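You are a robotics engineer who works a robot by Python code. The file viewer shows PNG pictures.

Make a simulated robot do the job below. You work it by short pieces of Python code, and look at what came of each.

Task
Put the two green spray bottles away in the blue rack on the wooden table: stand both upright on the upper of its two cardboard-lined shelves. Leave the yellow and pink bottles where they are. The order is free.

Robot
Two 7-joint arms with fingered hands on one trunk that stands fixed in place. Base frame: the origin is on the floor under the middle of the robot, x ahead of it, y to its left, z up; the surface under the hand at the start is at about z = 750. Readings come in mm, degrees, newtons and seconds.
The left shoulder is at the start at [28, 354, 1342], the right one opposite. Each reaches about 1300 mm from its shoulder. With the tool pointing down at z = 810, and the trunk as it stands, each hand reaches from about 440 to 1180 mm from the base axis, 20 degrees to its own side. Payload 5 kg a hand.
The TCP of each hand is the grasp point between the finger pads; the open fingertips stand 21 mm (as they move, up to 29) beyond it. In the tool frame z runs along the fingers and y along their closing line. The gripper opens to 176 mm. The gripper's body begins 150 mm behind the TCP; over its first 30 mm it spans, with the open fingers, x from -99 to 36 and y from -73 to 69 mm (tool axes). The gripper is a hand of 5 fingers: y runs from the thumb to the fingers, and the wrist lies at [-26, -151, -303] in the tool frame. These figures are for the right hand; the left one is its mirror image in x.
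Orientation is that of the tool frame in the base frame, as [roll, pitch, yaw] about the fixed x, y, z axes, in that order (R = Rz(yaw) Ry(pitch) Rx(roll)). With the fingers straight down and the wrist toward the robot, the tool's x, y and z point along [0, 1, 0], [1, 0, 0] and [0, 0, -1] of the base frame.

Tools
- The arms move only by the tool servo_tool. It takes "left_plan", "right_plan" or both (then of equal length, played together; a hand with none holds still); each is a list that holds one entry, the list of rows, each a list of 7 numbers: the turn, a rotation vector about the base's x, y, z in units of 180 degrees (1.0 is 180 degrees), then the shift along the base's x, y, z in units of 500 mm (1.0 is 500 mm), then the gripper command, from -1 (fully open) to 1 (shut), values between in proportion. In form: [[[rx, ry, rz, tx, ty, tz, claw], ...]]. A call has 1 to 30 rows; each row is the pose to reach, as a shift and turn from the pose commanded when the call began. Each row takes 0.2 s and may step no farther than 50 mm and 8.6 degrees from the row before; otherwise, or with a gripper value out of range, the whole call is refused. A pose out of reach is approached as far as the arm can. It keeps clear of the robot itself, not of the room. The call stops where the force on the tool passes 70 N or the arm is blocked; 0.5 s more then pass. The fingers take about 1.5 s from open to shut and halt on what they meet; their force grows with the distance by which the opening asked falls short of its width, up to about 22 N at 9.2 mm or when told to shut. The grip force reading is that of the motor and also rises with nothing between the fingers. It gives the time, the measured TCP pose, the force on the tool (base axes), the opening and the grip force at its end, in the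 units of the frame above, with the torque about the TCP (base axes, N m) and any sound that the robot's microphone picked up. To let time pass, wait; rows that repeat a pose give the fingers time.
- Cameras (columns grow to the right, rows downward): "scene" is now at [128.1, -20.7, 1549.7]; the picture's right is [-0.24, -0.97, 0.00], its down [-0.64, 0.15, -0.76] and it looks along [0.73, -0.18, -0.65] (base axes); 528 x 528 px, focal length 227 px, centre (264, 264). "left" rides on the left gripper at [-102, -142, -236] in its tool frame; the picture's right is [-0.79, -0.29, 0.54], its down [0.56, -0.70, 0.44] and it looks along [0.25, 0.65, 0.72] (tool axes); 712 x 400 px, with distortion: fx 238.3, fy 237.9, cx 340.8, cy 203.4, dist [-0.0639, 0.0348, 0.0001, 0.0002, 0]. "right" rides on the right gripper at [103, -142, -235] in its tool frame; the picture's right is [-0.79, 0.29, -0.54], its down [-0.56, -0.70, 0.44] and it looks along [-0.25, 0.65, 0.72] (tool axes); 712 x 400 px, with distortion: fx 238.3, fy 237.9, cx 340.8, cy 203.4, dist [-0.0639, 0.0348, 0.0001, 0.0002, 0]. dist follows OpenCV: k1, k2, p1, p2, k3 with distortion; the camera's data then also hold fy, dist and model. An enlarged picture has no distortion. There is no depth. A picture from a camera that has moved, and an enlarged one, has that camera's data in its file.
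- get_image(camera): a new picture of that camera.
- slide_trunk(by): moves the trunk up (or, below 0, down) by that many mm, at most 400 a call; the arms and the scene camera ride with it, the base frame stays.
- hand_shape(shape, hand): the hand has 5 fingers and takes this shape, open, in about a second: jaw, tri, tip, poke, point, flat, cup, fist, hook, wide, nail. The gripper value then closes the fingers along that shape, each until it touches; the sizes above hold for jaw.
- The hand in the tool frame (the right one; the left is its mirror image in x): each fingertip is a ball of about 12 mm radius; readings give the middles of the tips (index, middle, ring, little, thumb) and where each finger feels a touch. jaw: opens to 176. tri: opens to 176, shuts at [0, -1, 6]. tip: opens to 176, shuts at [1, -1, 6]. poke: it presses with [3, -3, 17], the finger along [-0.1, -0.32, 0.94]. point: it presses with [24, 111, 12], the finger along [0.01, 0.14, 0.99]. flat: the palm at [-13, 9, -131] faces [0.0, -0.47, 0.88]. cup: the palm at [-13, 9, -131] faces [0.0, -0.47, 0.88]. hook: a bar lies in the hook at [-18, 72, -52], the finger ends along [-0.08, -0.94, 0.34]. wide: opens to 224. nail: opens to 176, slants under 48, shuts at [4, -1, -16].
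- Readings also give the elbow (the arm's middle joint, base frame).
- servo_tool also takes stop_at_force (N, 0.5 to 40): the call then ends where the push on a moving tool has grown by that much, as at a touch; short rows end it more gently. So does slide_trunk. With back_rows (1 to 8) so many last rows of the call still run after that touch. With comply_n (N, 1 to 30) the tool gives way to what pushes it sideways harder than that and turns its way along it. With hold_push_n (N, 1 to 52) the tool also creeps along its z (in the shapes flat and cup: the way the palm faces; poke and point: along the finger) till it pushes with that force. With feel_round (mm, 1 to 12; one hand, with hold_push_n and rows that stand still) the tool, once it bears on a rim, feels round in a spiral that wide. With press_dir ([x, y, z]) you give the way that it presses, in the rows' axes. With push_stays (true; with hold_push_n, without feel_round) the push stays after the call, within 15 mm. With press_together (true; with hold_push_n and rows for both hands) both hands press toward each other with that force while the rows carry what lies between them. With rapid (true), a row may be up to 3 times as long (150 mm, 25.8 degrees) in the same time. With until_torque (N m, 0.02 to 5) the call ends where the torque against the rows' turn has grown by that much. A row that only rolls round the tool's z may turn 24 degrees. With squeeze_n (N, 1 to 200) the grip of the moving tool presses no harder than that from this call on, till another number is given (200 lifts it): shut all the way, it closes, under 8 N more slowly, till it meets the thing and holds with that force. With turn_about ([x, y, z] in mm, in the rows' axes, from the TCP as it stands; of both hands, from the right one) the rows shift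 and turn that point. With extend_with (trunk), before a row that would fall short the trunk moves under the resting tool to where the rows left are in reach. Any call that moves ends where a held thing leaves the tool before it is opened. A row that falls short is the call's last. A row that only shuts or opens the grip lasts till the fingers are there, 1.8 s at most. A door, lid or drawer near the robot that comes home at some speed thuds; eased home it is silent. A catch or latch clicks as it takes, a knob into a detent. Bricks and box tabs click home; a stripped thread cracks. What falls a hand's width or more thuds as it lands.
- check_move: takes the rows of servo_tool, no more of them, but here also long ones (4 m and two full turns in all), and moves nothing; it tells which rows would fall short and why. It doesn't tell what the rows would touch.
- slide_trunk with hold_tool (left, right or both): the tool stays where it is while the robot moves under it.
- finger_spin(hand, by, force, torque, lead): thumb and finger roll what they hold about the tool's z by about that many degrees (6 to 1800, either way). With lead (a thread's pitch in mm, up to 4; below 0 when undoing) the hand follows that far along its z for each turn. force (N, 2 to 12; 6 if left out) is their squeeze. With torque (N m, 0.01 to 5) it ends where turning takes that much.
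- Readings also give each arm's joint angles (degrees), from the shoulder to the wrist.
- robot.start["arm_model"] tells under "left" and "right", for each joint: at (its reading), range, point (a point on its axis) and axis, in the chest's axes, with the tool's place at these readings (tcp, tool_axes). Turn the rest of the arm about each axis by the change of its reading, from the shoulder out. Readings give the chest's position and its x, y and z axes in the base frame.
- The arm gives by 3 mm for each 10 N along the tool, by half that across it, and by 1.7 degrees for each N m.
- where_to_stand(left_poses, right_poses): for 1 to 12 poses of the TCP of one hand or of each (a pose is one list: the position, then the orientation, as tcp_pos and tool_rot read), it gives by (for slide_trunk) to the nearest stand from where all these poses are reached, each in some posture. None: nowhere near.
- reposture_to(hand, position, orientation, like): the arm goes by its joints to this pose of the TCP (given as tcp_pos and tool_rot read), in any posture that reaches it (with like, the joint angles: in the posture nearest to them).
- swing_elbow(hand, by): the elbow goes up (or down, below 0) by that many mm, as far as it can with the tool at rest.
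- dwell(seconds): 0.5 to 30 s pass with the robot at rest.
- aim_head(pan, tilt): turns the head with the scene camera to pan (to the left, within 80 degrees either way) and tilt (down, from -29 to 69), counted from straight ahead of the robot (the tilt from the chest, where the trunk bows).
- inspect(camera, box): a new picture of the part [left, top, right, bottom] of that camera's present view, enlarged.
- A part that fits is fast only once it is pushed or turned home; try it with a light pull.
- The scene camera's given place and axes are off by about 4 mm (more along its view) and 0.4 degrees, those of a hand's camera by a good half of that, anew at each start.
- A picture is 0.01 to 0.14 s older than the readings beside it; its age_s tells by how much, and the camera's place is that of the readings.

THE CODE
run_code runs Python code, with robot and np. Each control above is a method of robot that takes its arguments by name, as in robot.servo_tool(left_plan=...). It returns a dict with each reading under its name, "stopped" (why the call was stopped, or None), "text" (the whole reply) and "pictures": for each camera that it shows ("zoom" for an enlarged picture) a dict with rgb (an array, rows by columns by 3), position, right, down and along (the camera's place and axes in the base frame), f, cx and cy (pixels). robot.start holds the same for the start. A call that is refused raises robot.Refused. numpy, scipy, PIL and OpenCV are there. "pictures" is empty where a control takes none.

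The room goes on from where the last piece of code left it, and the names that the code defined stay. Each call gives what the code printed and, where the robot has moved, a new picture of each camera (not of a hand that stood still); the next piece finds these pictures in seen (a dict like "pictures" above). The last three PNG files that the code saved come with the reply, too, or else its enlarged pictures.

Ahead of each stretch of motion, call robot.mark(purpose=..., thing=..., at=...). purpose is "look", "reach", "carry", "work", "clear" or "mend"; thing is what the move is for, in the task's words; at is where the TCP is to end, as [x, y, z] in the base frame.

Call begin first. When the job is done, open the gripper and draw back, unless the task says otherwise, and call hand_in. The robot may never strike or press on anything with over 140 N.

Request:
begin()

```text
The code runs in /workdir/runs/start0.
time_s: 0.0
left_tcp_pos: [857.6, 64.4, 1388.9]
left_tool_rot: [180.0, -0.1, 90.0]
left_contact_force: [-0.4, -0.7, 0.1]
left_torque: [-0.02, 0.03, 0.0]
left_width: 175.5
left_finger_force: 0.1
left_shape: jaw
left_fingertips: [[-10.5, 100.2, 5.7], [18.7, 100.3, 6.6], [48.1, 101.3, 0.0], [74.5, 97.7, -32.7], [-0.3, -100.9, 4.7]]
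left_joint angles: [93.1, 6.3, -44.1, 78.1, 41.3, -113.6, 45.5]
left_elbow: [527.7, 383.7, 1379.5]
right_tcp_pos: [673.2, -554.2, 1371.0]
right_tool_rot: [-179.9, 0.1, 90.0]
right_contact_force: [-0.1, 0.2, -0.4]
right_torque: [0.03, -0.03, -0.01]
right_width: 175.5
right_finger_force: 0.0
right_shape: jaw
right_fingertips: [[10.6, 100.2, 5.7], [-18.8, 100.0, 6.3], [-48.1, 101.2, -0.6], [-74.9, 97.9, -32.2], [0.0, -101.3, 3.9]]
right_joint angles: [77.6, 57.8, -24.0, 108.1, 70.2, -114.2, 30.8]
right_elbow: [304.3, -767.3, 1306.5]
trunk travel left (down, up): [-500.0, 301.0]
chest position: [27.1, 0.0, 1341.1]
chest axes: [[0.999, -0.0002, -0.0443], [0.0002, 1.0, 0.0001], [0.0443, -0.0001, 0.999]]
head pan, tilt: [-13.8, 40.0]
at 0 s; pictures: scene, right, left
```

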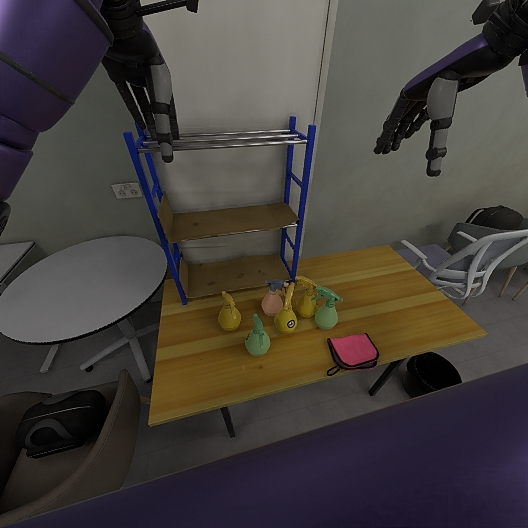

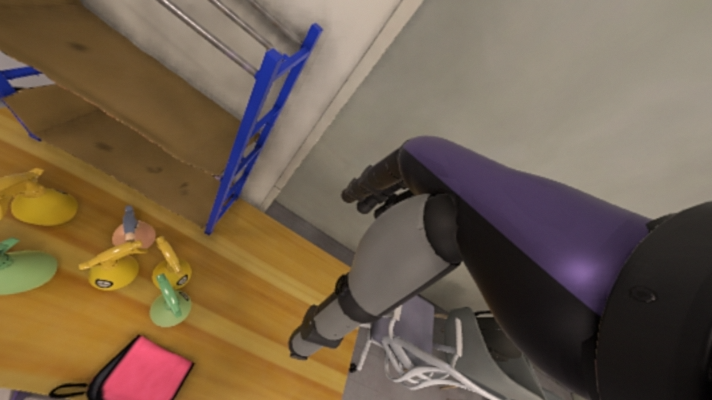

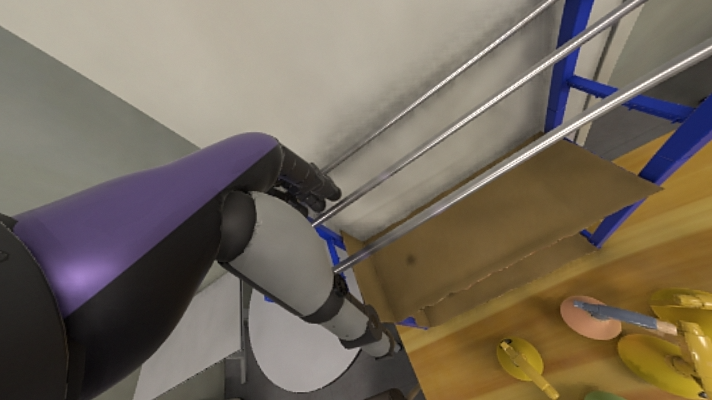

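```python
from PIL import Image
S=robot.start
for k,p in S['pictures'].items():
    print(k,{a:(b if a!='rgb' else b.shape) for a,b in p.items()})
print(S['arm_model'])
print([k for k in S])
z1=robot.inspect(camera='scene',box=[200,260,360,380])
z2=robot.inspect(camera='scene',box=[110,100,340,330])
z3=robot.inspect(camera='right',box=[0,150,250,350])
for z in (z1,z2,z3):
    print({a:(b if a!='rgb' else b.shape) for a,b in z['pictures']['zoom'].items()})
```

```text
scene {'position': array([ 128.1,  -20.7, 1549.7]), 'right': array([-0.239 , -0.971 ,  0.0034]), 'down': array([-0.6358,  0.1538, -0.7563]), 'along': array([ 0.7339, -0.1829, -0.6542]), 'f': 226.6, 'cx': 264.0, 'cy': 264.0, 'age_s': 0.037, 'rgb': (528, 528, 3)}
right {'position': array([ 534.7, -452.5, 1604.3]), 'right': array([ 0.2883, -0.7896,  0.5416]), 'down': array([-0.7032, -0.5585, -0.44  ]), 'along': array([ 0.6499, -0.254 , -0.7163]), 'f': 238.3, 'cx': 340.8, 'cy': 203.4, 'fy': 237.9, 'dist': array([-0.0639,  0.0348,  0.0001,  0.0002,  0.    ]), 'model': 'radial', 'age_s': 0.033, 'rgb': (400, 712, 3)}
left {'position': array([ 714.3,  -39. , 1623.3]), 'right': array([-0.2863, -0.7904, -0.5417]), 'down': array([-0.7038,  0.5571, -0.4408]), 'along': array([ 0.6501,  0.255 , -0.7158]), 'f': 238.3, 'cx': 340.8, 'cy': 203.4, 'fy': 237.9, 'dist': array([-0.0639,  0.0348,  0.0001,  0.0002,  0.    ]), 'model': 'radial', 'age_s': 0.043, 'rgb': (400, 712, 3)}
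{'left': {'at': [93.05, 6.29, -44.08, 78.1, 41.32, -113.6, 45.53], 'range': [[-66.0, 170.0], [-23.0, 147.0], [-147.0, 147.0], [2.0, 144.0], [-164.0, 164.0], [-115.0, 115.0], [-172.0, 172.0]], 'point': [[0.4, 268.5, -0.1], [0.4, 354.2, -0.1], [149.0, 370.6, 10.0], [496.5, 383.5, 60.1], [566.0, 296.2, 163.2], [638.5, 91.2, 388.9], [674.1, 91.3, 347.0]], 'axis': [[0.0, -1.0, 0.0001], [-0.0678, 0.0001, 0.9977], [-0.9917, -0.1095, -0.0674], [0.1256, -0.714, -0.6887], [-0.2311, 0.6541, -0.7203], [-0.5427, -0.7011, -0.4625], [-0.6474, -0.0016, 0.7621]], 'slides': [False, False, False, False, False, False, False], 'tcp': [806.6, 65.5, 95.5], 'tool_axes': [[-0.0017, 1.0, 0.0007], [0.9983, 0.0017, 0.0584], [0.0584, 0.0008, -0.9983]]}, 'right': {'at': [77.55, 57.83, -23.97, 108.12, 70.22, -114.22, 30.79], 'range': [[-66.0, 170.0], [-23.0, 147.0], [-147.0, 147.0], [2.0, 144.0], [-164.0, 164.0], [-115.0, 115.0], [-172.0, 172.0]], 'point': [[0.4, -268.3, -0.1], [0.4, -354.0, -0.1], [78.5, -480.8, -16.1], [279.9, -768.7, -23.2], [353.1, -726.6, 103.1], [457.4, -579.7, 359.5], [493.0, -579.8, 317.6]], 'axis': [[0.0, -1.0, 0.0001], [-0.2013, -0.0001, -0.9795], [0.5215, -0.8465, -0.1071], [-0.6759, -0.4864, 0.5537], [0.3328, 0.4689, 0.8182], [0.3901, -0.8583, 0.3332], [0.6465, -0.0024, -0.7629]], 'slides': [False, False, False, False, False, False, False], 'tcp': [625.2, -554.3, 65.9], 'tool_axes': [[0.0005, 1.0, -0.0027], [0.9984, -0.0003, 0.0571], [0.0571, -0.0027, -0.9984]]}}
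['stopped', 'text', 'time_s', 'left_tcp_pos', 'left_tool_rot', 'left_contact_force', 'left_torque', 'left_width', 'left_finger_force', 'left_shape', 'left_fingertips', 'left_joint angles', 'left_elbow', 'right_tcp_pos', 'right_tool_rot', 'right_contact_force', 'right_torque', 'right_width', 'right_finger_force', 'right_shape', 'right_fingertips', 'right_joint angles', 'right_elbow', 'trunk travel left (down, up)', 'chest position', 'chest axes', 'head pan, tilt', 'pictures', 'arm_model']
{'position': array([ 128.1,  -20.7, 1549.7]), 'right': array([-0.239 , -0.971 ,  0.0034]), 'down': array([-0.6358,  0.1538, -0.7563]), 'along': array([ 0.7339, -0.1829, -0.6542]), 'f': 747.7, 'cx': 211.2, 'cy': 79.2, 'age_s': 0.037, 'rgb': (528, 528, 3)}
{'position': array([ 128.1,  -20.7, 1549.7]), 'right': array([-0.239 , -0.971 ,  0.0034]), 'down': array([-0.6358,  0.1538, -0.7563]), 'along': array([ 0.7339, -0.1829, -0.6542]), 'f': 520.1, 'cx': 353.5, 'cy': 376.5, 'age_s': 0.037, 'rgb': (528, 528, 3)}
{'position': array([ 534.7, -452.5, 1604.3]), 'right': array([ 0.2883, -0.7896,  0.5416]), 'down': array([-0.7032, -0.5585, -0.44  ]), 'along': array([ 0.6499, -0.254 , -0.7163]), 'f': 460.5, 'cx': 769.8, 'cy': 106.5, 'age_s': 0.033, 'rgb': (398, 712, 3)}
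at 0 s; pictures: 002_zoom.png, 003_zoom.png, 004_zoom.png
```

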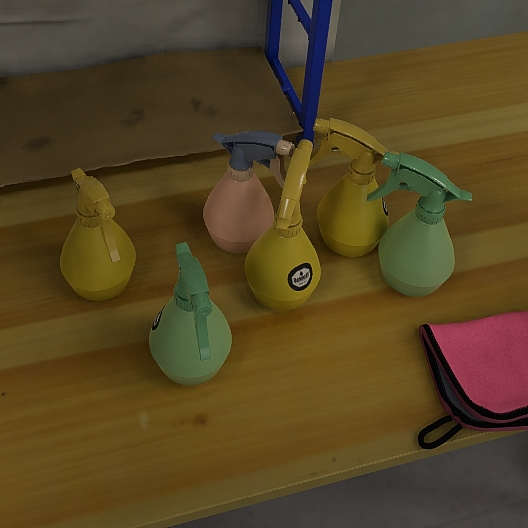

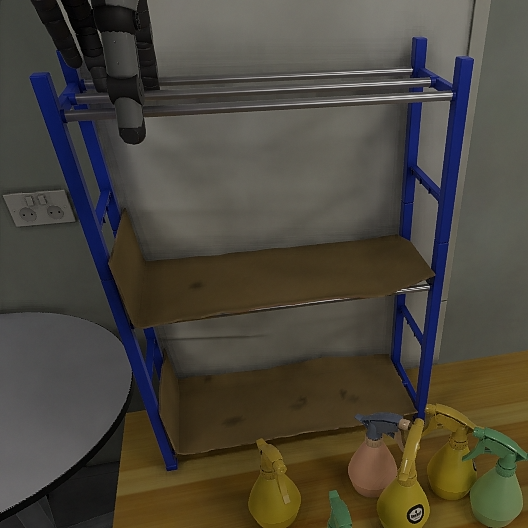

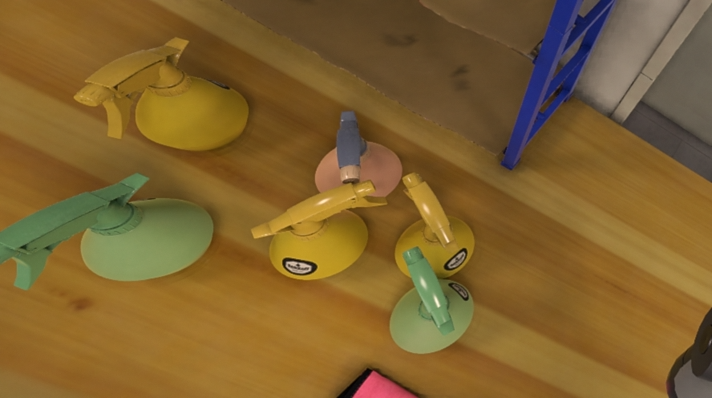

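```python
import cv2
def ray(p,u,v):
    if 'dist' in p and p.get('dist') is not None and np.any(np.array(p['dist'])!=0):
        K=np.array([[p['f'],0,p['cx']],[0,p.get('fy',p['f']),p['cy']],[0,0,1]])
        x,y=cv2.undistortPoints(np.array([[[u,v]]],float),K,np.array(p['dist'],float))[0,0]
    else:
        x=(u-p['cx'])/p['f'];y=(v-p['cy'])/p['f']
    d=np.array(p['along'])+x*np.array(p['right'])+y*np.array(p['down'])
    return np.array(p['position'],float),d/np.linalg.norm(d)
def onz(p,u,v,z):
    o,d=ray(p,u,v);return o+d*(z-o[2])/d[2]
def tri(*obs):
    A=np.zeros((3,3));b=np.zeros(3);rs=[]
    for p,u,v in obs:
        o,d=ray(p,u,v);M=np.eye(3)-np.outer(d,d);A+=M;b+=M@o;rs.append((o,M))
    X=np.linalg.solve(A,b)
    return X.round(1),[round(float(np.linalg.norm(M@(X-o))),1) for o,M in rs]
def proj(p,X):
    X=np.atleast_2d(np.array(X,float))-np.array(p['position'])
    c=np.stack([X@np.array(p['right']),X@np.array(p['down']),X@np.array(p['along'])],1)
    x=c[:,0]/c[:,2];y=c[:,1]/c[:,2]
    if p.get('dist') is not None:
        k1,k2,p1,p2,k3=p['dist'];r2=x*x+y*y;s=1+k1*r2+k2*r2*r2
        x,y=x*s+2*p1*x*y+p2*(r2+2*x*x),y*s+p1*(r2+2*y*y)+2*p2*x*y
    return np.stack([p['cx']+p['f']*x,p['cy']+p.get('fy',p['f'])*y],1)
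def zoom(cam,box,name=None,scale=1.5,gain=1.0):
    p=robot.inspect(camera=cam,box=box)['pictures']['zoom']
    if name:
        im=Image.fromarray(np.clip(p['rgb'].astype(float)*gain,0,255).astype(np.uint8))
        q=dict(p)
        if scale!=1:
            im=im.resize((int(im.width*scale),int(im.height*scale)),Image.LANCZOS)
            q['f']=p['f']*scale;q['cx']=(p['cx']+.5)*scale-.5;q['cy']=(p['cy']+.5)*scale-.5
            q['rgb']=np.array(im)
        im.save(name);return q
    return p
a1=zoom('scene',[228,305,288,365],'a1.png',1.5,1.7)
a2=zoom('scene',[285,272,350,337],'a2.png',1.5,1.7)
a3=zoom('right',[130,225,215,335],'a3.png',2,1.1)
```

```text
at 0 s; pictures: a1.png, a2.png, a3.png
```

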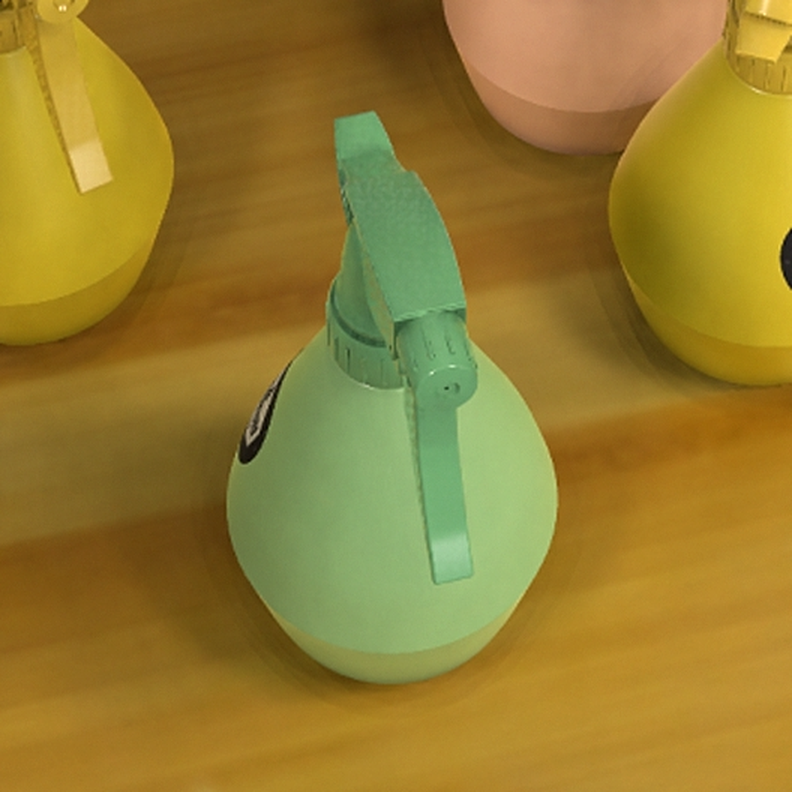

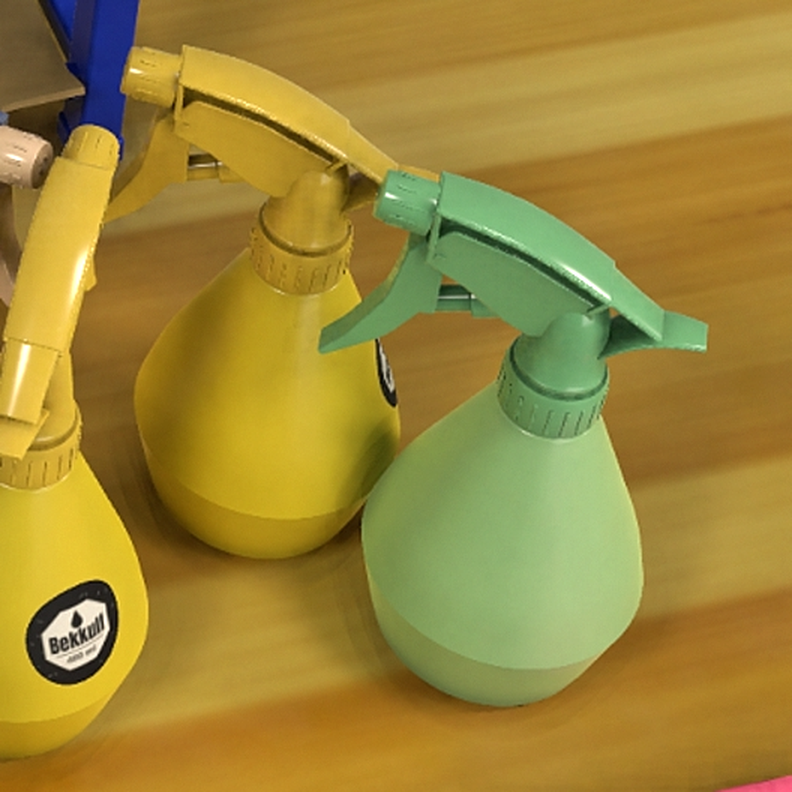

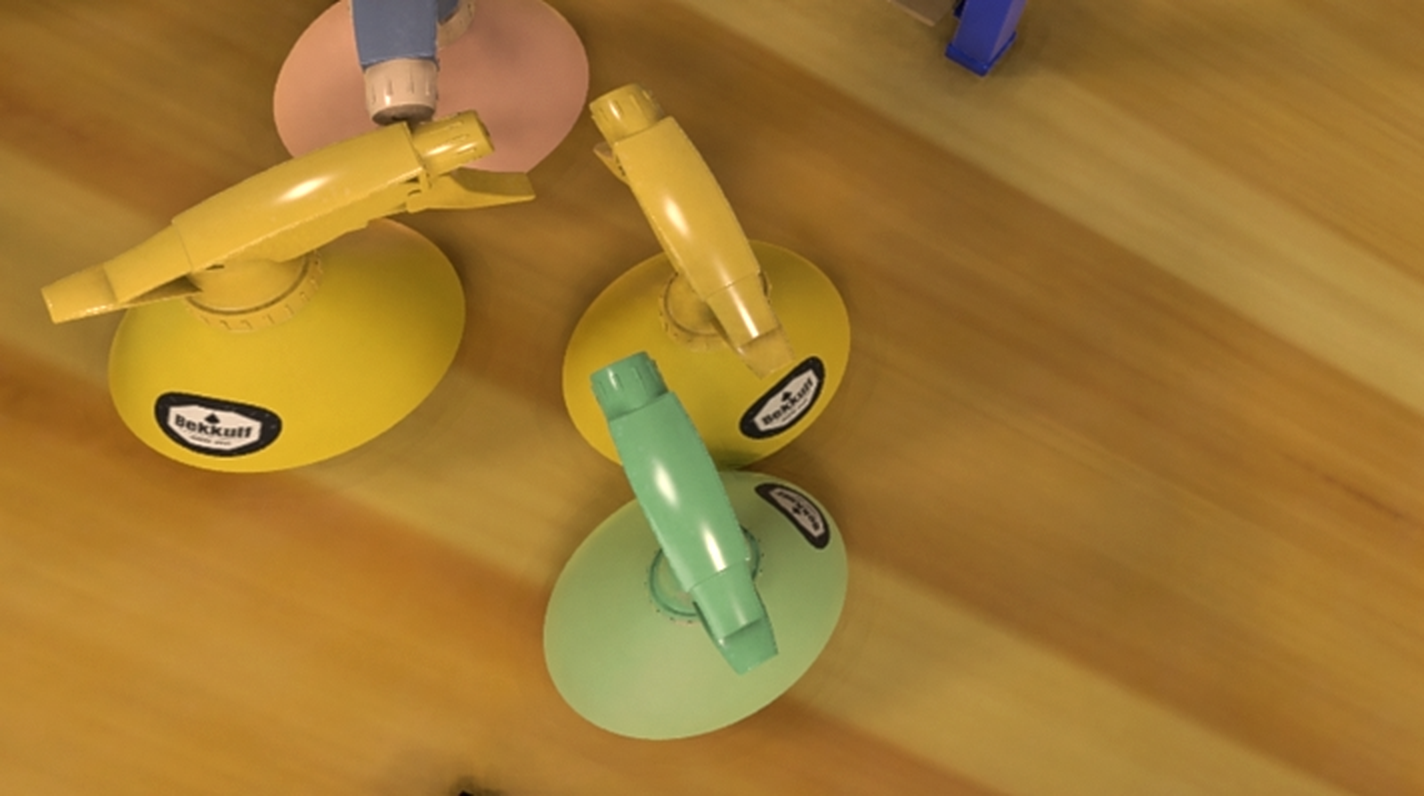

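```python
b1=zoom('right',[0,150,110,320],'b1.png',2,1.1)
b2=zoom('scene',[255,110,335,290],'b2.png',2,1.7)
b3=zoom('scene',[115,120,215,310],'b3.png',2,1.7)
```

```text
at 0 s; pictures: b1.png, b2.png, b3.png
```

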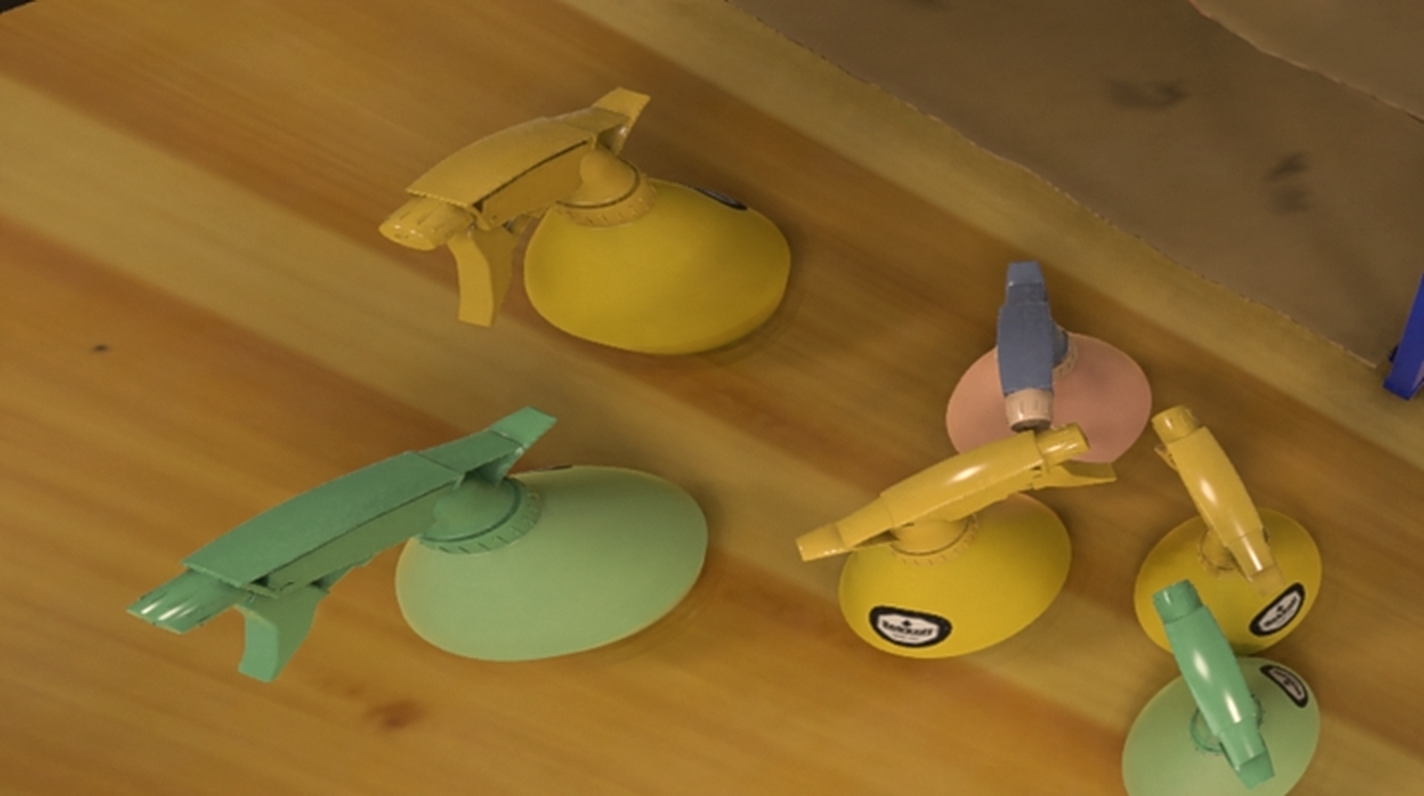

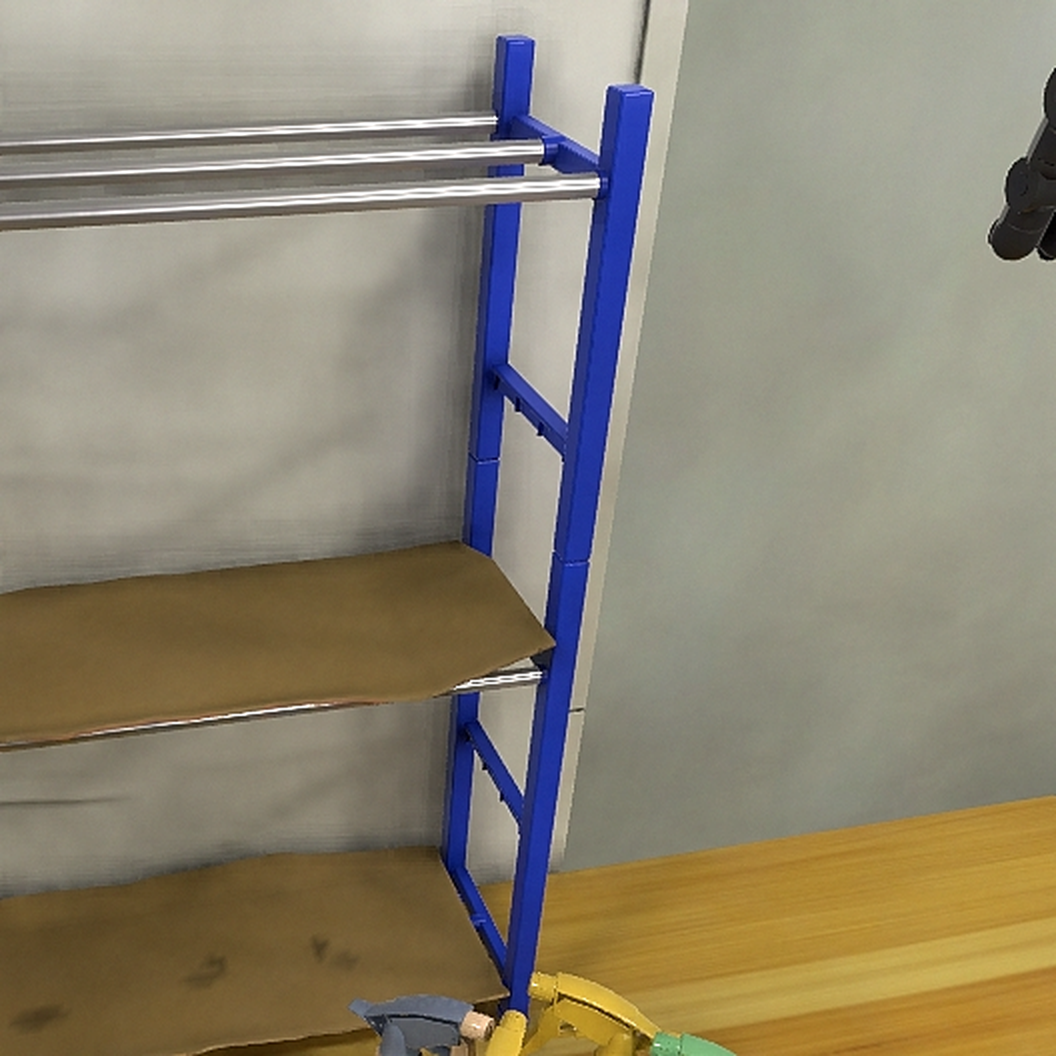

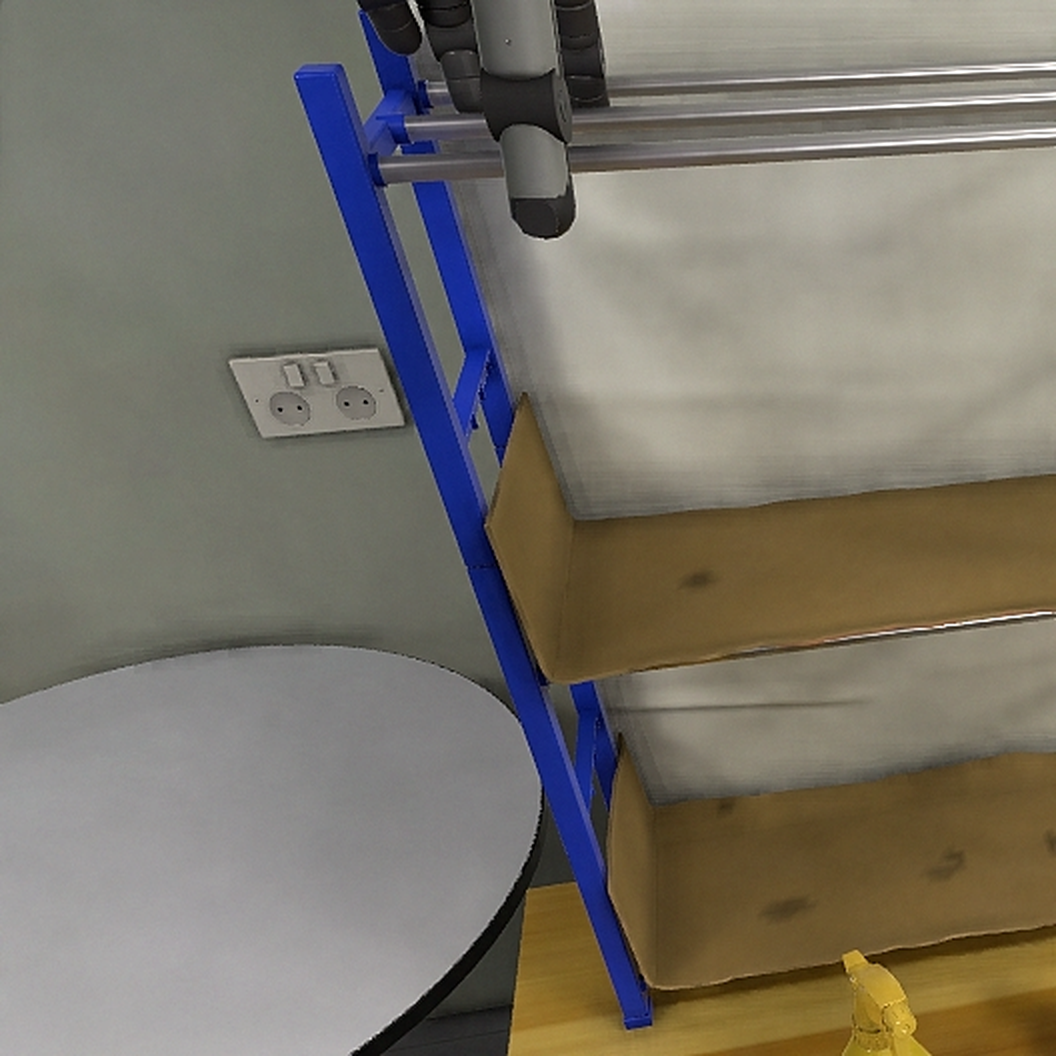

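```python
c1=zoom('right',[170,10,350,250],'c1.png',2,1.1)
c2=zoom('left',[500,100,712,300],'c2.png',2,1.2)
c3=zoom('left',[300,200,520,400],'c3.png',2,1.3)
```

```text
at 0 s; pictures: c1.png, c2.png, c3.png
```

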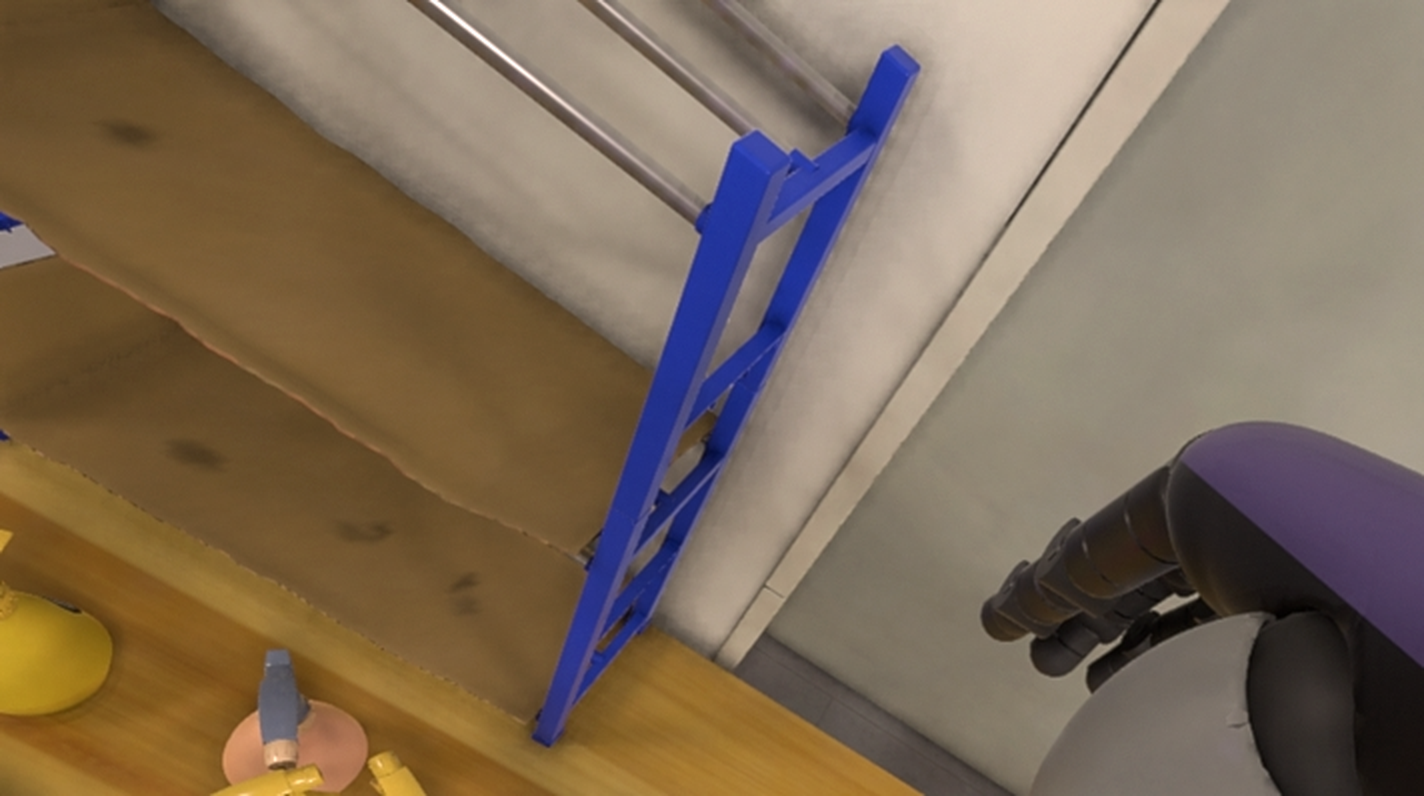

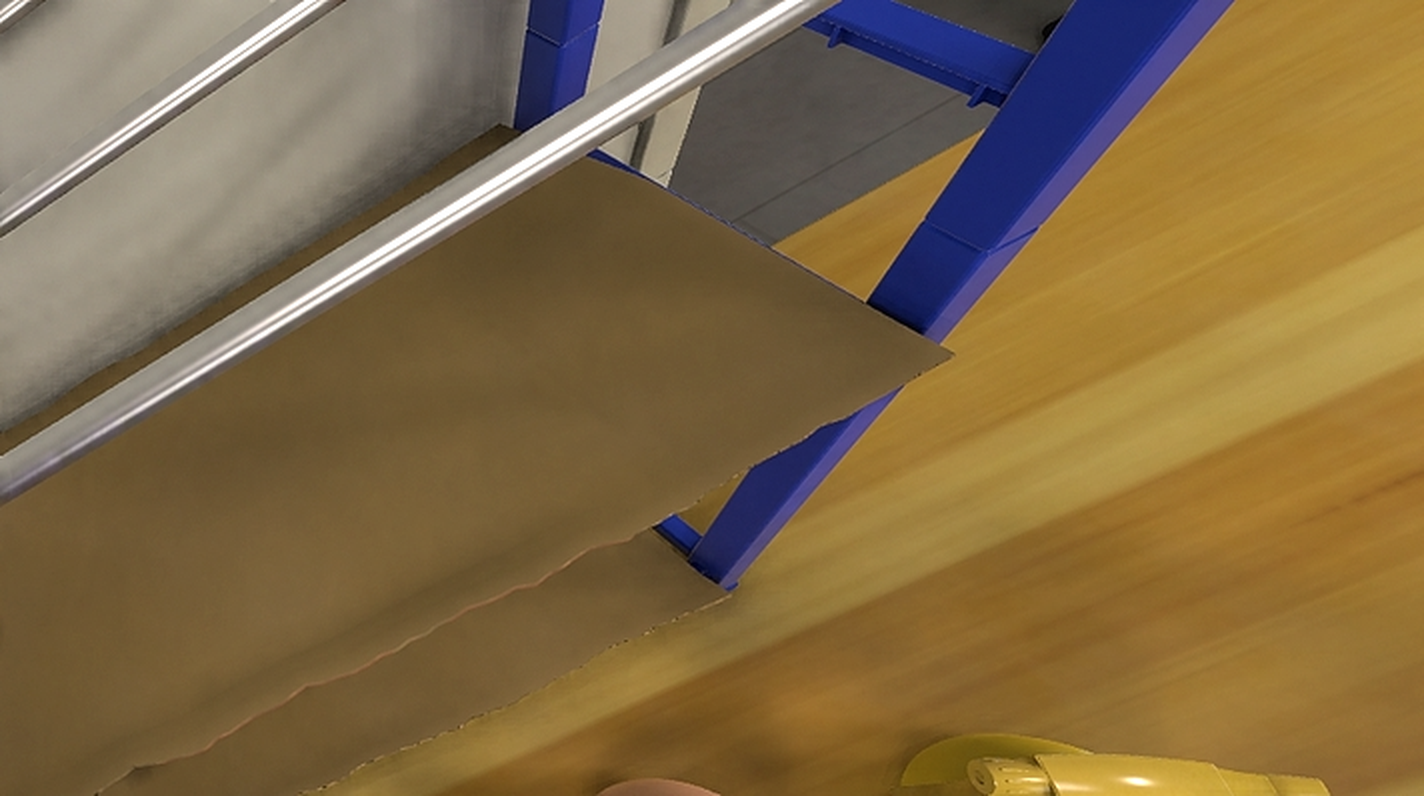

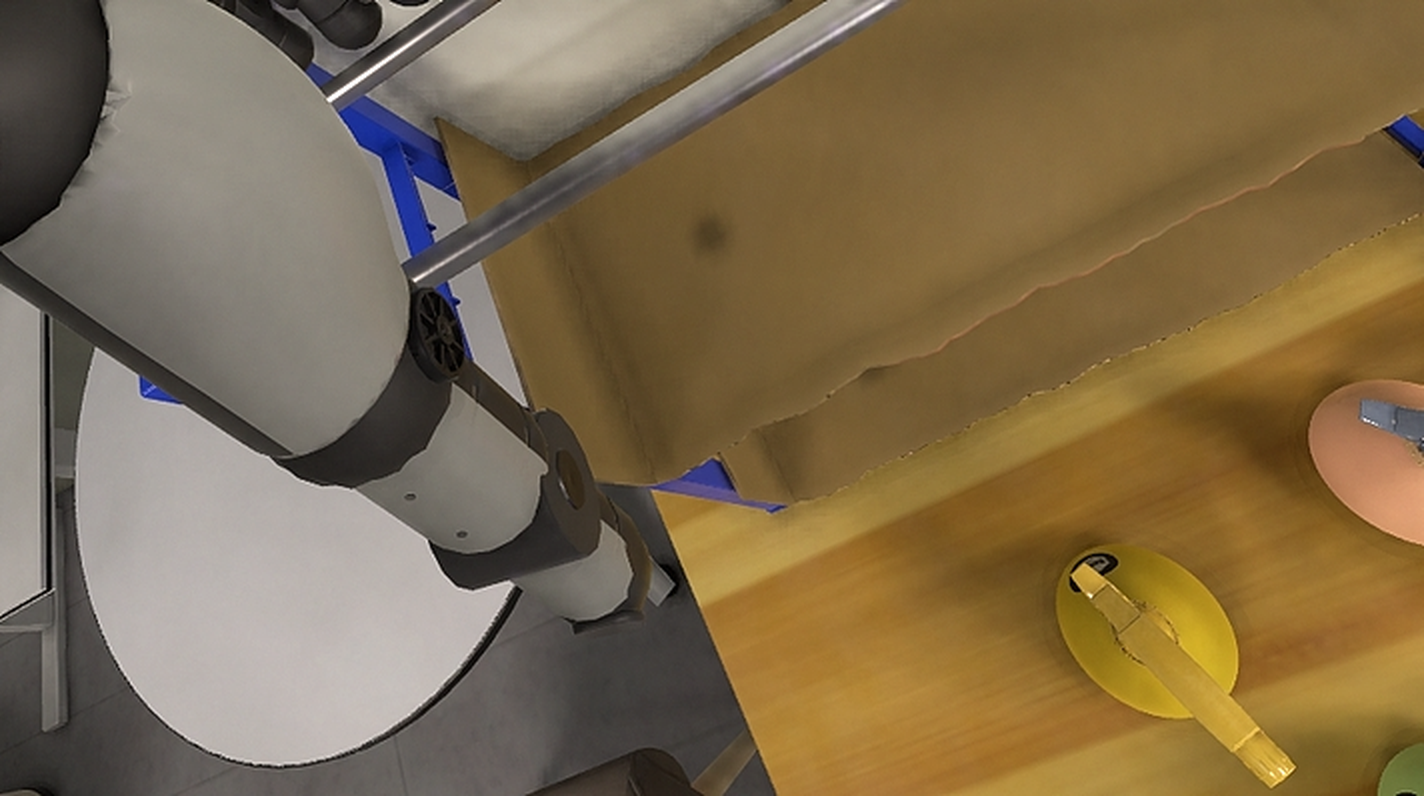

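```python
P={
'FRtop':[(b2,630,90),(c1,762,150)],
'BRtop':[(b2,515,39),(c1,900,58)],
'stain':[(b3,697,579),(c1,127,131),(c3,710,234)],
'shFR':[(b2,555,644),(c2,953,353)],
'shBR':[(b2,460,541),(c2,500,125)],
'shBL':[(b3,575,520),(c3,527,161)],
'shFL':[(b3,565,683),(c3,660,484)],
'flap':[(b3,526,393),(c3,437,118)],
'FLfoot':[(b3,638,1026),(c3,778,512)],
'lowstain':[(b3,787,908),(c1,195,453)],
'Atail':[(a1,355,115),(b1,541,413)],
'Anoz':[(a1,450,388),(b1,152,621)],
'Atrig':[(a1,452,581),(b1,256,677)],
'Btail':[(a2,707,335),(a3,757,664)],
'Bnoz':[(a2,383,195),(a3,618,364)],
'rodR':[(b2,603,185),(c1,703,220)],
'rodL':[(b3,380,170),(c3,410,276)],
'YLtail':[(b3,853,955),(b1,634,92),(c3,1079,569)],
'YLnoz':[(b3,905,1024),(b1,405,238),(c3,1283,778)],
}
for k,v in P.items(): print(k,*tri(*v))
sc=S['pictures']['scene']
for n,uv in dict(FL=(149,425),FR=(486,334),BR=(388,245)).items(): print(n,onz(sc,*uv,750).round())
print(onz(a3,982,72,750), onz(b3,638,1026,750))
```

```text
FRtop [ 855.  -349.1 1420.2] [0.4, 0.4]
BRtop [1022.1 -345.5 1420.2] [0.1, 0.1]
stain [ 932.2   48.3 1091. ] [5.1, 2.4, 4.3]
shFR [ 821.9 -333.2 1124.1] [4.2, 4.2]
shBR [1025.  -335.4 1099.1] [4.1, 4.1]
shBL [1037.4  135.1 1092.6] [4.6, 4.6]
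shFL [ 823.4  134.  1093.2] [0.4, 0.4]
flap [1037.4  144.6 1191. ] [3.2, 3.2]
FLfoot [836.7 162.6 753.3] [2.4, 2.4]
lowstain [907.9  36.9 785.1] [1.5, 1.5]
Atail [ 606.  -108.9  899. ] [1.4, 1.4]
Anoz [ 502.6 -109.5  930.4] [0.7, 0.7]
Atrig [ 495.2 -108.7  855.2] [1.4, 1.4]
Btail [ 590.9 -439.7  900.8] [0.9, 0.9]
Bnoz [ 644.2 -351.9  929.6] [0.8, 0.8]
rodR [ 850.  -338.  1378.4] [0.2, 0.2]
rodL [ 858.9  126.3 1368.4] [26.7, 26.7]
YLtail [731.3 -15.8 904.8] [3.6, 4.1, 4.3]
YLnoz [632.5 -41.7 939.1] [4.5, 4.5, 4.3]
FL [398. 260. 750.]
FR [  402. -1003.   750.]
BR [ 1019. -1008.   750.]
[ 844.83706233 -361.98845555  750.        ] [840.12367762 165.79995241 750.        ]
at 0 s; pictures: none, as the robot has not moved
```

```python
from scipy.optimize import least_squares
from scipy.spatial.transform import Rotation as Rot
def circ(c,r,z,n=360):
    t=np.linspace(0,2*np.pi,n);return np.stack([c[0]+r*np.cos(t),c[1]+r*np.sin(t),np.full(n,z)],1)
def fitcirc(obs,x0):
    def res(x):
        out=[]
        for p,pts in obs:
            for u,v in pts:
                q=onz(p,u,v,x[2]);out.append(np.hypot(q[0]-x[0],q[1]-x[1])-x[3])
        return out
    r=least_squares(res,x0);return r.x.round(1),np.round(r.fun,1)
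# widest ring of B
print('B wide',fitcirc([(a2,[(364,560),(390,612),(440,648),(510,668),(580,658),(625,630),(643,590)]),(a3,[(544,630),(560,700),(660,740),(770,705),(835,625),(848,560),(810,487),(600,522)])],[608,-411,790,45]))
print('A wide',fitcirc([(a1,[(228,520),(262,598),(320,640),(390,653),(460,640),(520,596),(556,510)]),(b1,[(708,535),(690,490),(620,467),(680,600),(600,645),(510,661)])],[572,-109,790,45]))
print('B collar top',fitcirc([(a2,[(507,358),(520,385),(555,400),(590,395),(609,375)]),(a3,[(650,585),(660,610),(690,621),(762,555),(752,532),(660,548)])],[608,-411,880,15]))
print('A collar top',fitcirc([(a1,[(328,305),(340,328),(365,343),(390,346)]),(b1,[(422,540),(460,543),(500,527),(525,500),(520,482)])],[572,-109,880,15]))
# side profile of B head in its plane
def onplane(p,u,v,c,n):
    o,d=ray(p,u,v);return o+d*((np.array(c)-o)@n)/(d@n)
```

```text
B wide (array([ 612.9, -406.9,  773.5,   47.3]), array([ 0.4,  1.7,  0.4, -0.9, -2.1, -1.1, -0.8, -0.7,  1.4,  1.6,  2. ,
       -0. , -0.4,  0.1, -1.4]))
A wide (array([ 569. , -108.8,  770.6,   46.7]), array([ 1.1,  0.5, -0.2, -1. , -1. , -1.4, -1.4, -1.1,  0. , -0.8,  2. ,
        1.6,  1.5]))
B collar top (array([ 611.8, -406.6,  872.5,   15.6]), array([ 1. ,  1.1, -0.6, -1.9, -0.8, -0.7,  1.2,  2.3,  0.5, -0.6, -1.4]))
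A collar top (array([ 567.5, -109.4,  875.5,   17.2]), array([ 0.5,  0.5, -0.1, -0.8, -0.7,  0.9,  0.4,  0.2, -0.8]))
at 0 s; pictures: none, as the robot has not moved
```

```python
cB=np.array([611.5,-406.5,0]); dB=np.array([0.519,0.855,0]); nB=np.array([-dB[1],dB[0],0])
for n,(u,v,off) in dict(noztip=(380,208,5),headfront_top=(441,205,9),head_mid_top=(530,258,9),head_back=(608,305,9),tail=(706,350,6),tailroot=(600,356,6),trigtip=(320,351,6),trigroot=(415,312,6),piston=(440,310,4),lowerbody=(530,335,9),lowerfront=(427,262,9),collar_top_front=(555,400,15),collar_bot_front=(548,438,15),base_front=(512,706,30),wide_front=(510,668,46)).items():
    q=onplane(a2,u,v,cB+nB*off,nB);print(n,round((q-cB)@dB,1),round(q[2],1))
# neighbours
Q={'YRtail':[(a2,430,172),(a3,777,367)],'YRnoz':[(a2,127,70),(a3,615,95)],'YMnoz':[(a2,96,130),(a3,482,130)],'YMtail':[(a2,10,452),(a3,48,305)],'Pnoz':[(a2,45,165),(a3,402,113)]}
for k,v in Q.items(): print(k,*tri(*v))
print('YR',fitcirc([(a2,[(140,440),(180,490),(250,517),(320,518),(365,500)]),(a3,[(563,380),(580,315),(650,260),(780,245),(848,310),(830,400)])],[690,-355,775,46]))
print('YM',fitcirc([(a2,[(20,722),(70,715),(120,680),(147,630)]),(a1,[(620,265),(680,320),(740,343)]),(a3,[(466,305),(440,250),(430,400),(330,460),(230,471)])],[640,-235,775,46]))
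print('YL',onz(c3,1146,632,875),onz(b1,605,195,875))
print('pink',onz(b1,1048,398,775))
for uv in [(328,338),(365,333),(380,355),(377,365),(327,372)]: print(onz(sc,*uv,755).round())
```

```text
noztip 64.5 928.9
headfront_top 47.5 939.9
head_mid_top 18.7 926.0
head_back -6.8 913.5
tail -38.2 900.5
tailroot -9.5 887.3
trigtip 73.0 859.8
trigroot 47.2 888.0
piston 39.9 889.2
lowerbody 12.5 892.7
lowerfront 47.5 914.4
collar_top_front 0.6 872.9
collar_bot_front -0.8 854.6
base_front -13.2 733.5
wide_front -6.4 775.7
YRtail [ 669.7 -385.9  903.7] [3.0, 3.0]
YRnoz [ 714.1 -294.5  929.5] [1.2, 1.2]
YMnoz [ 685.8 -274.3  934.4] [1.9, 1.9]
YMtail [ 599.3 -219.1  900.8] [0.3, 0.3]
Pnoz [ 679.5 -254.5  931.2] [0.5, 0.5]
YR (array([ 688.1, -352.7,  770.2,   46.6]), array([ 1.1,  1.1, -1.1, -0.9, -0.2,  0.5,  0.7, -1.7, -0.6,  0.3,  0.8]))
YM (array([ 633.6, -239.1,  774.3,   47.1]), array([-0.5, -0.4, -1.7, -1.6,  1.6, -0.3, -0.5, -0.3, -1.3,  2.2,  1.9,
        0.8]))
YL [691.19084146 -28.23082604 875.        ] [696.39750733 -33.61004276 875.        ]
pink [ 729.72466352 -205.03729398  775.        ]
[ 533. -380.  755.]
[ 519. -533.  755.]
[ 424. -535.  755.]
[ 394. -501.  755.]
[ 414. -318.  755.]
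at 0 s; pictures: none, as the robot has not moved
```

```python
from scipy.spatial.transform import Slerp
def RR(psi,p):
    a,b=np.radians(psi),np.radians(p)
    z=np.array([np.cos(b)*np.cos(a),np.cos(b)*np.sin(a),-np.sin(b)]);y=np.array([np.sin(a),-np.cos(a),0]);return np.stack([np.cross(y,z),y,z],1)
def Rof(r,h='right'): return Rot.from_euler('xyz',r[h+'_tool_rot'],degrees=True).as_matrix()
cur={'p':np.array(S['right_tcp_pos'],float),'R':Rof(S)}
def row(p,R,w):
    rv=Rot.from_matrix(R@cur['R'].T).as_rotvec()/np.pi
    return [*map(float,rv),*map(float,(np.array(p)-cur['p'])/500),float(np.clip(1-2*w/176,-1,1))]
def chk(poses):
    r=robot.check_move(right_plan=[[row(*q) for q in poses]]);print(r['text']);return r
print(tri((b2,548,151),(c1,797,160)))
for p in (15,25):
    print('pitch',p)
    chk([([560,-490,930],RR(59,p),90),([611,-406,868],RR(59,p),90),([640,-300,1150],RR(50,p),90),([740,-100,1240],RR(45,p),90),([925,-20,1215],RR(45,p),90),([740,-130,1250],RR(40,p),90),([470,-120,950],RR(10,p),90),([568,-109,868],RR(5,p),90)])
```

```text
(array([ 939.8, -340. , 1378. ]), [1.3, 1.3])
pitch 15
right hand would fall short: row 3, 4 (row 3: joint 4 at its end (1 is at the shoulder); short by 48.0 mm and 1.0 degrees; another posture of the arm reaches the last pose; with extend_with the robot looks for a place from which the rows are in reach)
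right fingertips at the last pose, as now bent (base frame): [[585.0, -208.0, 877.0], [578.0, -209.0, 847.0], [564.0, -211.0, 821.0], [526.0, -211.0, 803.0], [563.0, -8.0, 866.0]]
pitch 25
right hand would fall short: row 3, 4 (row 3: joint 4 at its end (1 is at the shoulder); short by 83.0 mm and 2.0 degrees; another posture of the arm reaches the last pose; with extend_with the robot looks for a place from which the rows are in reach)
right fingertips at the last pose, as now bent (base frame): [[586.0, -208.0, 875.0], [574.0, -209.0, 847.0], [556.0, -212.0, 824.0], [515.0, -212.0, 813.0], [562.0, -8.0, 866.0]]
at 0 s; pictures: scene
```

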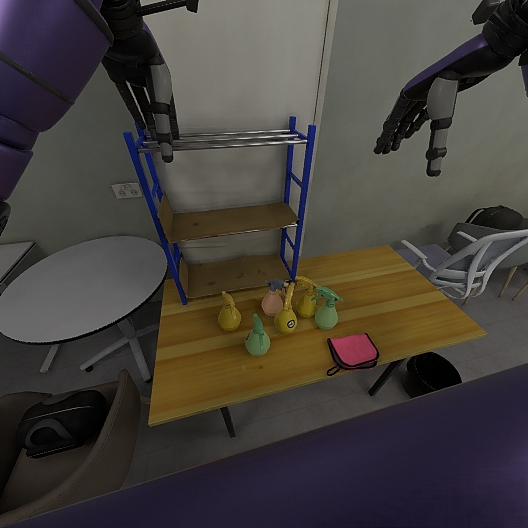

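```python
AM=S['arm_model']
def fk(q,h='right',chest=None,full=False):
    m=AM[h];T=np.eye(4);pts=[]
    for i in range(7):
        pts.append(T[:3,:3]@np.array(m['point'][i])+T[:3,3])
        a=np.array(m['axis'][i]);a=a/np.linalg.norm(a);p=np.array(m['point'][i])
        R=Rot.from_rotvec(a*np.radians(q[i]-m['at'][i])).as_matrix();A=np.eye(4);A[:3,:3]=R;A[:3,3]=p-R@p;T=T@A
    c=chest or S
    C=np.array(c['chest axes']).T;c0=np.array(c['chest position'])
    p=C@(T[:3,:3]@np.array(m['tcp'])+T[:3,3])+c0;R=C@T[:3,:3]@np.array(m['tool_axes']).T
    if full: return p,R,np.array([C@x+c0 for x in pts])
    return p,R
p,R,pts=fk(S['right_joint angles'],full=True);print(p,R.round(3),pts.round())
for j4 in (2,60,108,130,144):
    q=list(S['right_joint angles']);q[3]=j4;pts=fk(q,full=True)[2];print(j4,np.linalg.norm(pts[5]-pts[1]).round())
def ik(p,R,q0,h='right',chest=None,wreg=0.02):
    lo,hi=np.array(AM[h]['range']).T
    q0=np.clip(q0,lo+.01,hi-.01)
    def res(q):
        a,B=fk(q,h,chest);U,_,V=np.linalg.svd(B)
        return np.r_[a-p,Rot.from_matrix(U@V@R.T).as_rotvec()*400,wreg*(q-q0)]
    r=least_squares(res,q0,bounds=(lo,hi));return r.x,np.linalg.norm(r.fun[:6])
def trace(poses,q0,n=6,h='right',chest=None,p0=None,R0=None):
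    q=np.array(q0,float);pp,RRp=(cur['p'],cur['R']) if p0 is None else (p0,R0)
    for p,R,*_ in poses:
        sl=Slerp([0,1],Rot.from_matrix([RRp,R]));worst=0
        for t in np.linspace(0,1,n+1)[1:]:
            q,e=ik(pp+(np.array(p)-pp)*t,sl(t).as_matrix(),q,h,chest);worst=max(worst,e)
        pts=fk(q,h,chest,True)[2]
        print(p,q.round(),'err',round(worst,1),'elbow',pts[3].round(),'wrist',pts[5].round());pp,RRp=np.array(p,float),R
    return q
pt=20
q=trace([([560,-490,930],RR(59,pt)),([611,-406,868],RR(59,pt)),([620,-410,1000],RR(55,pt)),([700,-330,1150],RR(35,pt)),([745,-170,1240],RR(25,pt)),([925,-30,1215],RR(35,pt)),([740,-130,1270],RR(30,pt)),([560,-130,1090],RR(15,pt)),([470,-120,950],RR(10,pt)),([568,-109,868],RR(5,pt))],S['right_joint angles'])
```

```text
[ 654.78553361 -554.16453189 1379.54449869] [[ 0.001  1.     0.014]
 [ 1.    -0.    -0.002]
 [-0.002  0.014 -1.   ]] [[  27. -268. 1341.]
 [  27. -354. 1341.]
 [ 105. -481. 1322.]
 [ 306. -769. 1306.]
 [ 384. -727. 1429.]
 [ 500. -580. 1680.]
 [ 534. -580. 1637.]]
2 961.0
60 868.0
108 625.0
130 474.0
144 368.0
[560, -490, 930] [-13.   3.  42. 124.  72. -68.  23.] err 0.0 elbow [ -69. -404.  852.] wrist [ 280. -664. 1009.]
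[611, -406, 868] [-11.  -4.  33. 120.  64. -61.  18.] err 0.0 elbow [ -49. -337.  847.] wrist [ 331. -580.  947.]
[620, -410, 1000] [ -5.  -3.  34. 133.  53. -69.  36.] err 0.0 elbow [  -3. -346.  841.] wrist [ 328. -564. 1079.]
[700, -330, 1150] [ 11. -21.  14. 144.   1. -76.  54.] err 4.2 elbow [ 136. -185.  882.] wrist [ 377. -376. 1227.]
[745, -170, 1240] [ 18. -23. -20. 135. -42. -81.  80.] err 2.7 elbow [ 191. -148.  915.] wrist [ 415. -157. 1319.]
[925, -30, 1215] [ 31. -23. -15. 106. -34. -67.  88.] err 0.0 elbow [ 284. -150.  963.] wrist [ 598.  -75. 1294.]
[740, -130, 1270] [ 22. -23. -21. 135. -39. -85.  78.] err 0.0 elbow [ 220. -147.  928.] wrist [ 411. -146. 1349.]
[560, -130, 1090] [-11. -10. -48. 140. -75. -78. 112.] err 0.0 elbow [ -58. -238.  862.] wrist [ 238.  -60. 1169.]
[470, -120, 950] [-23.  -0. -53. 130. -89. -79. 140.] err 0.0 elbow [-163. -323.  879.] wrist [ 155.  -23. 1029.]
[568, -109, 868] [-14.  -6. -45. 113. -86. -78. 148.] err 0.0 elbow [ -83. -279.  858.] wrist [263.  16. 947.]
at 0 s; pictures: none, as the robot has not moved
```

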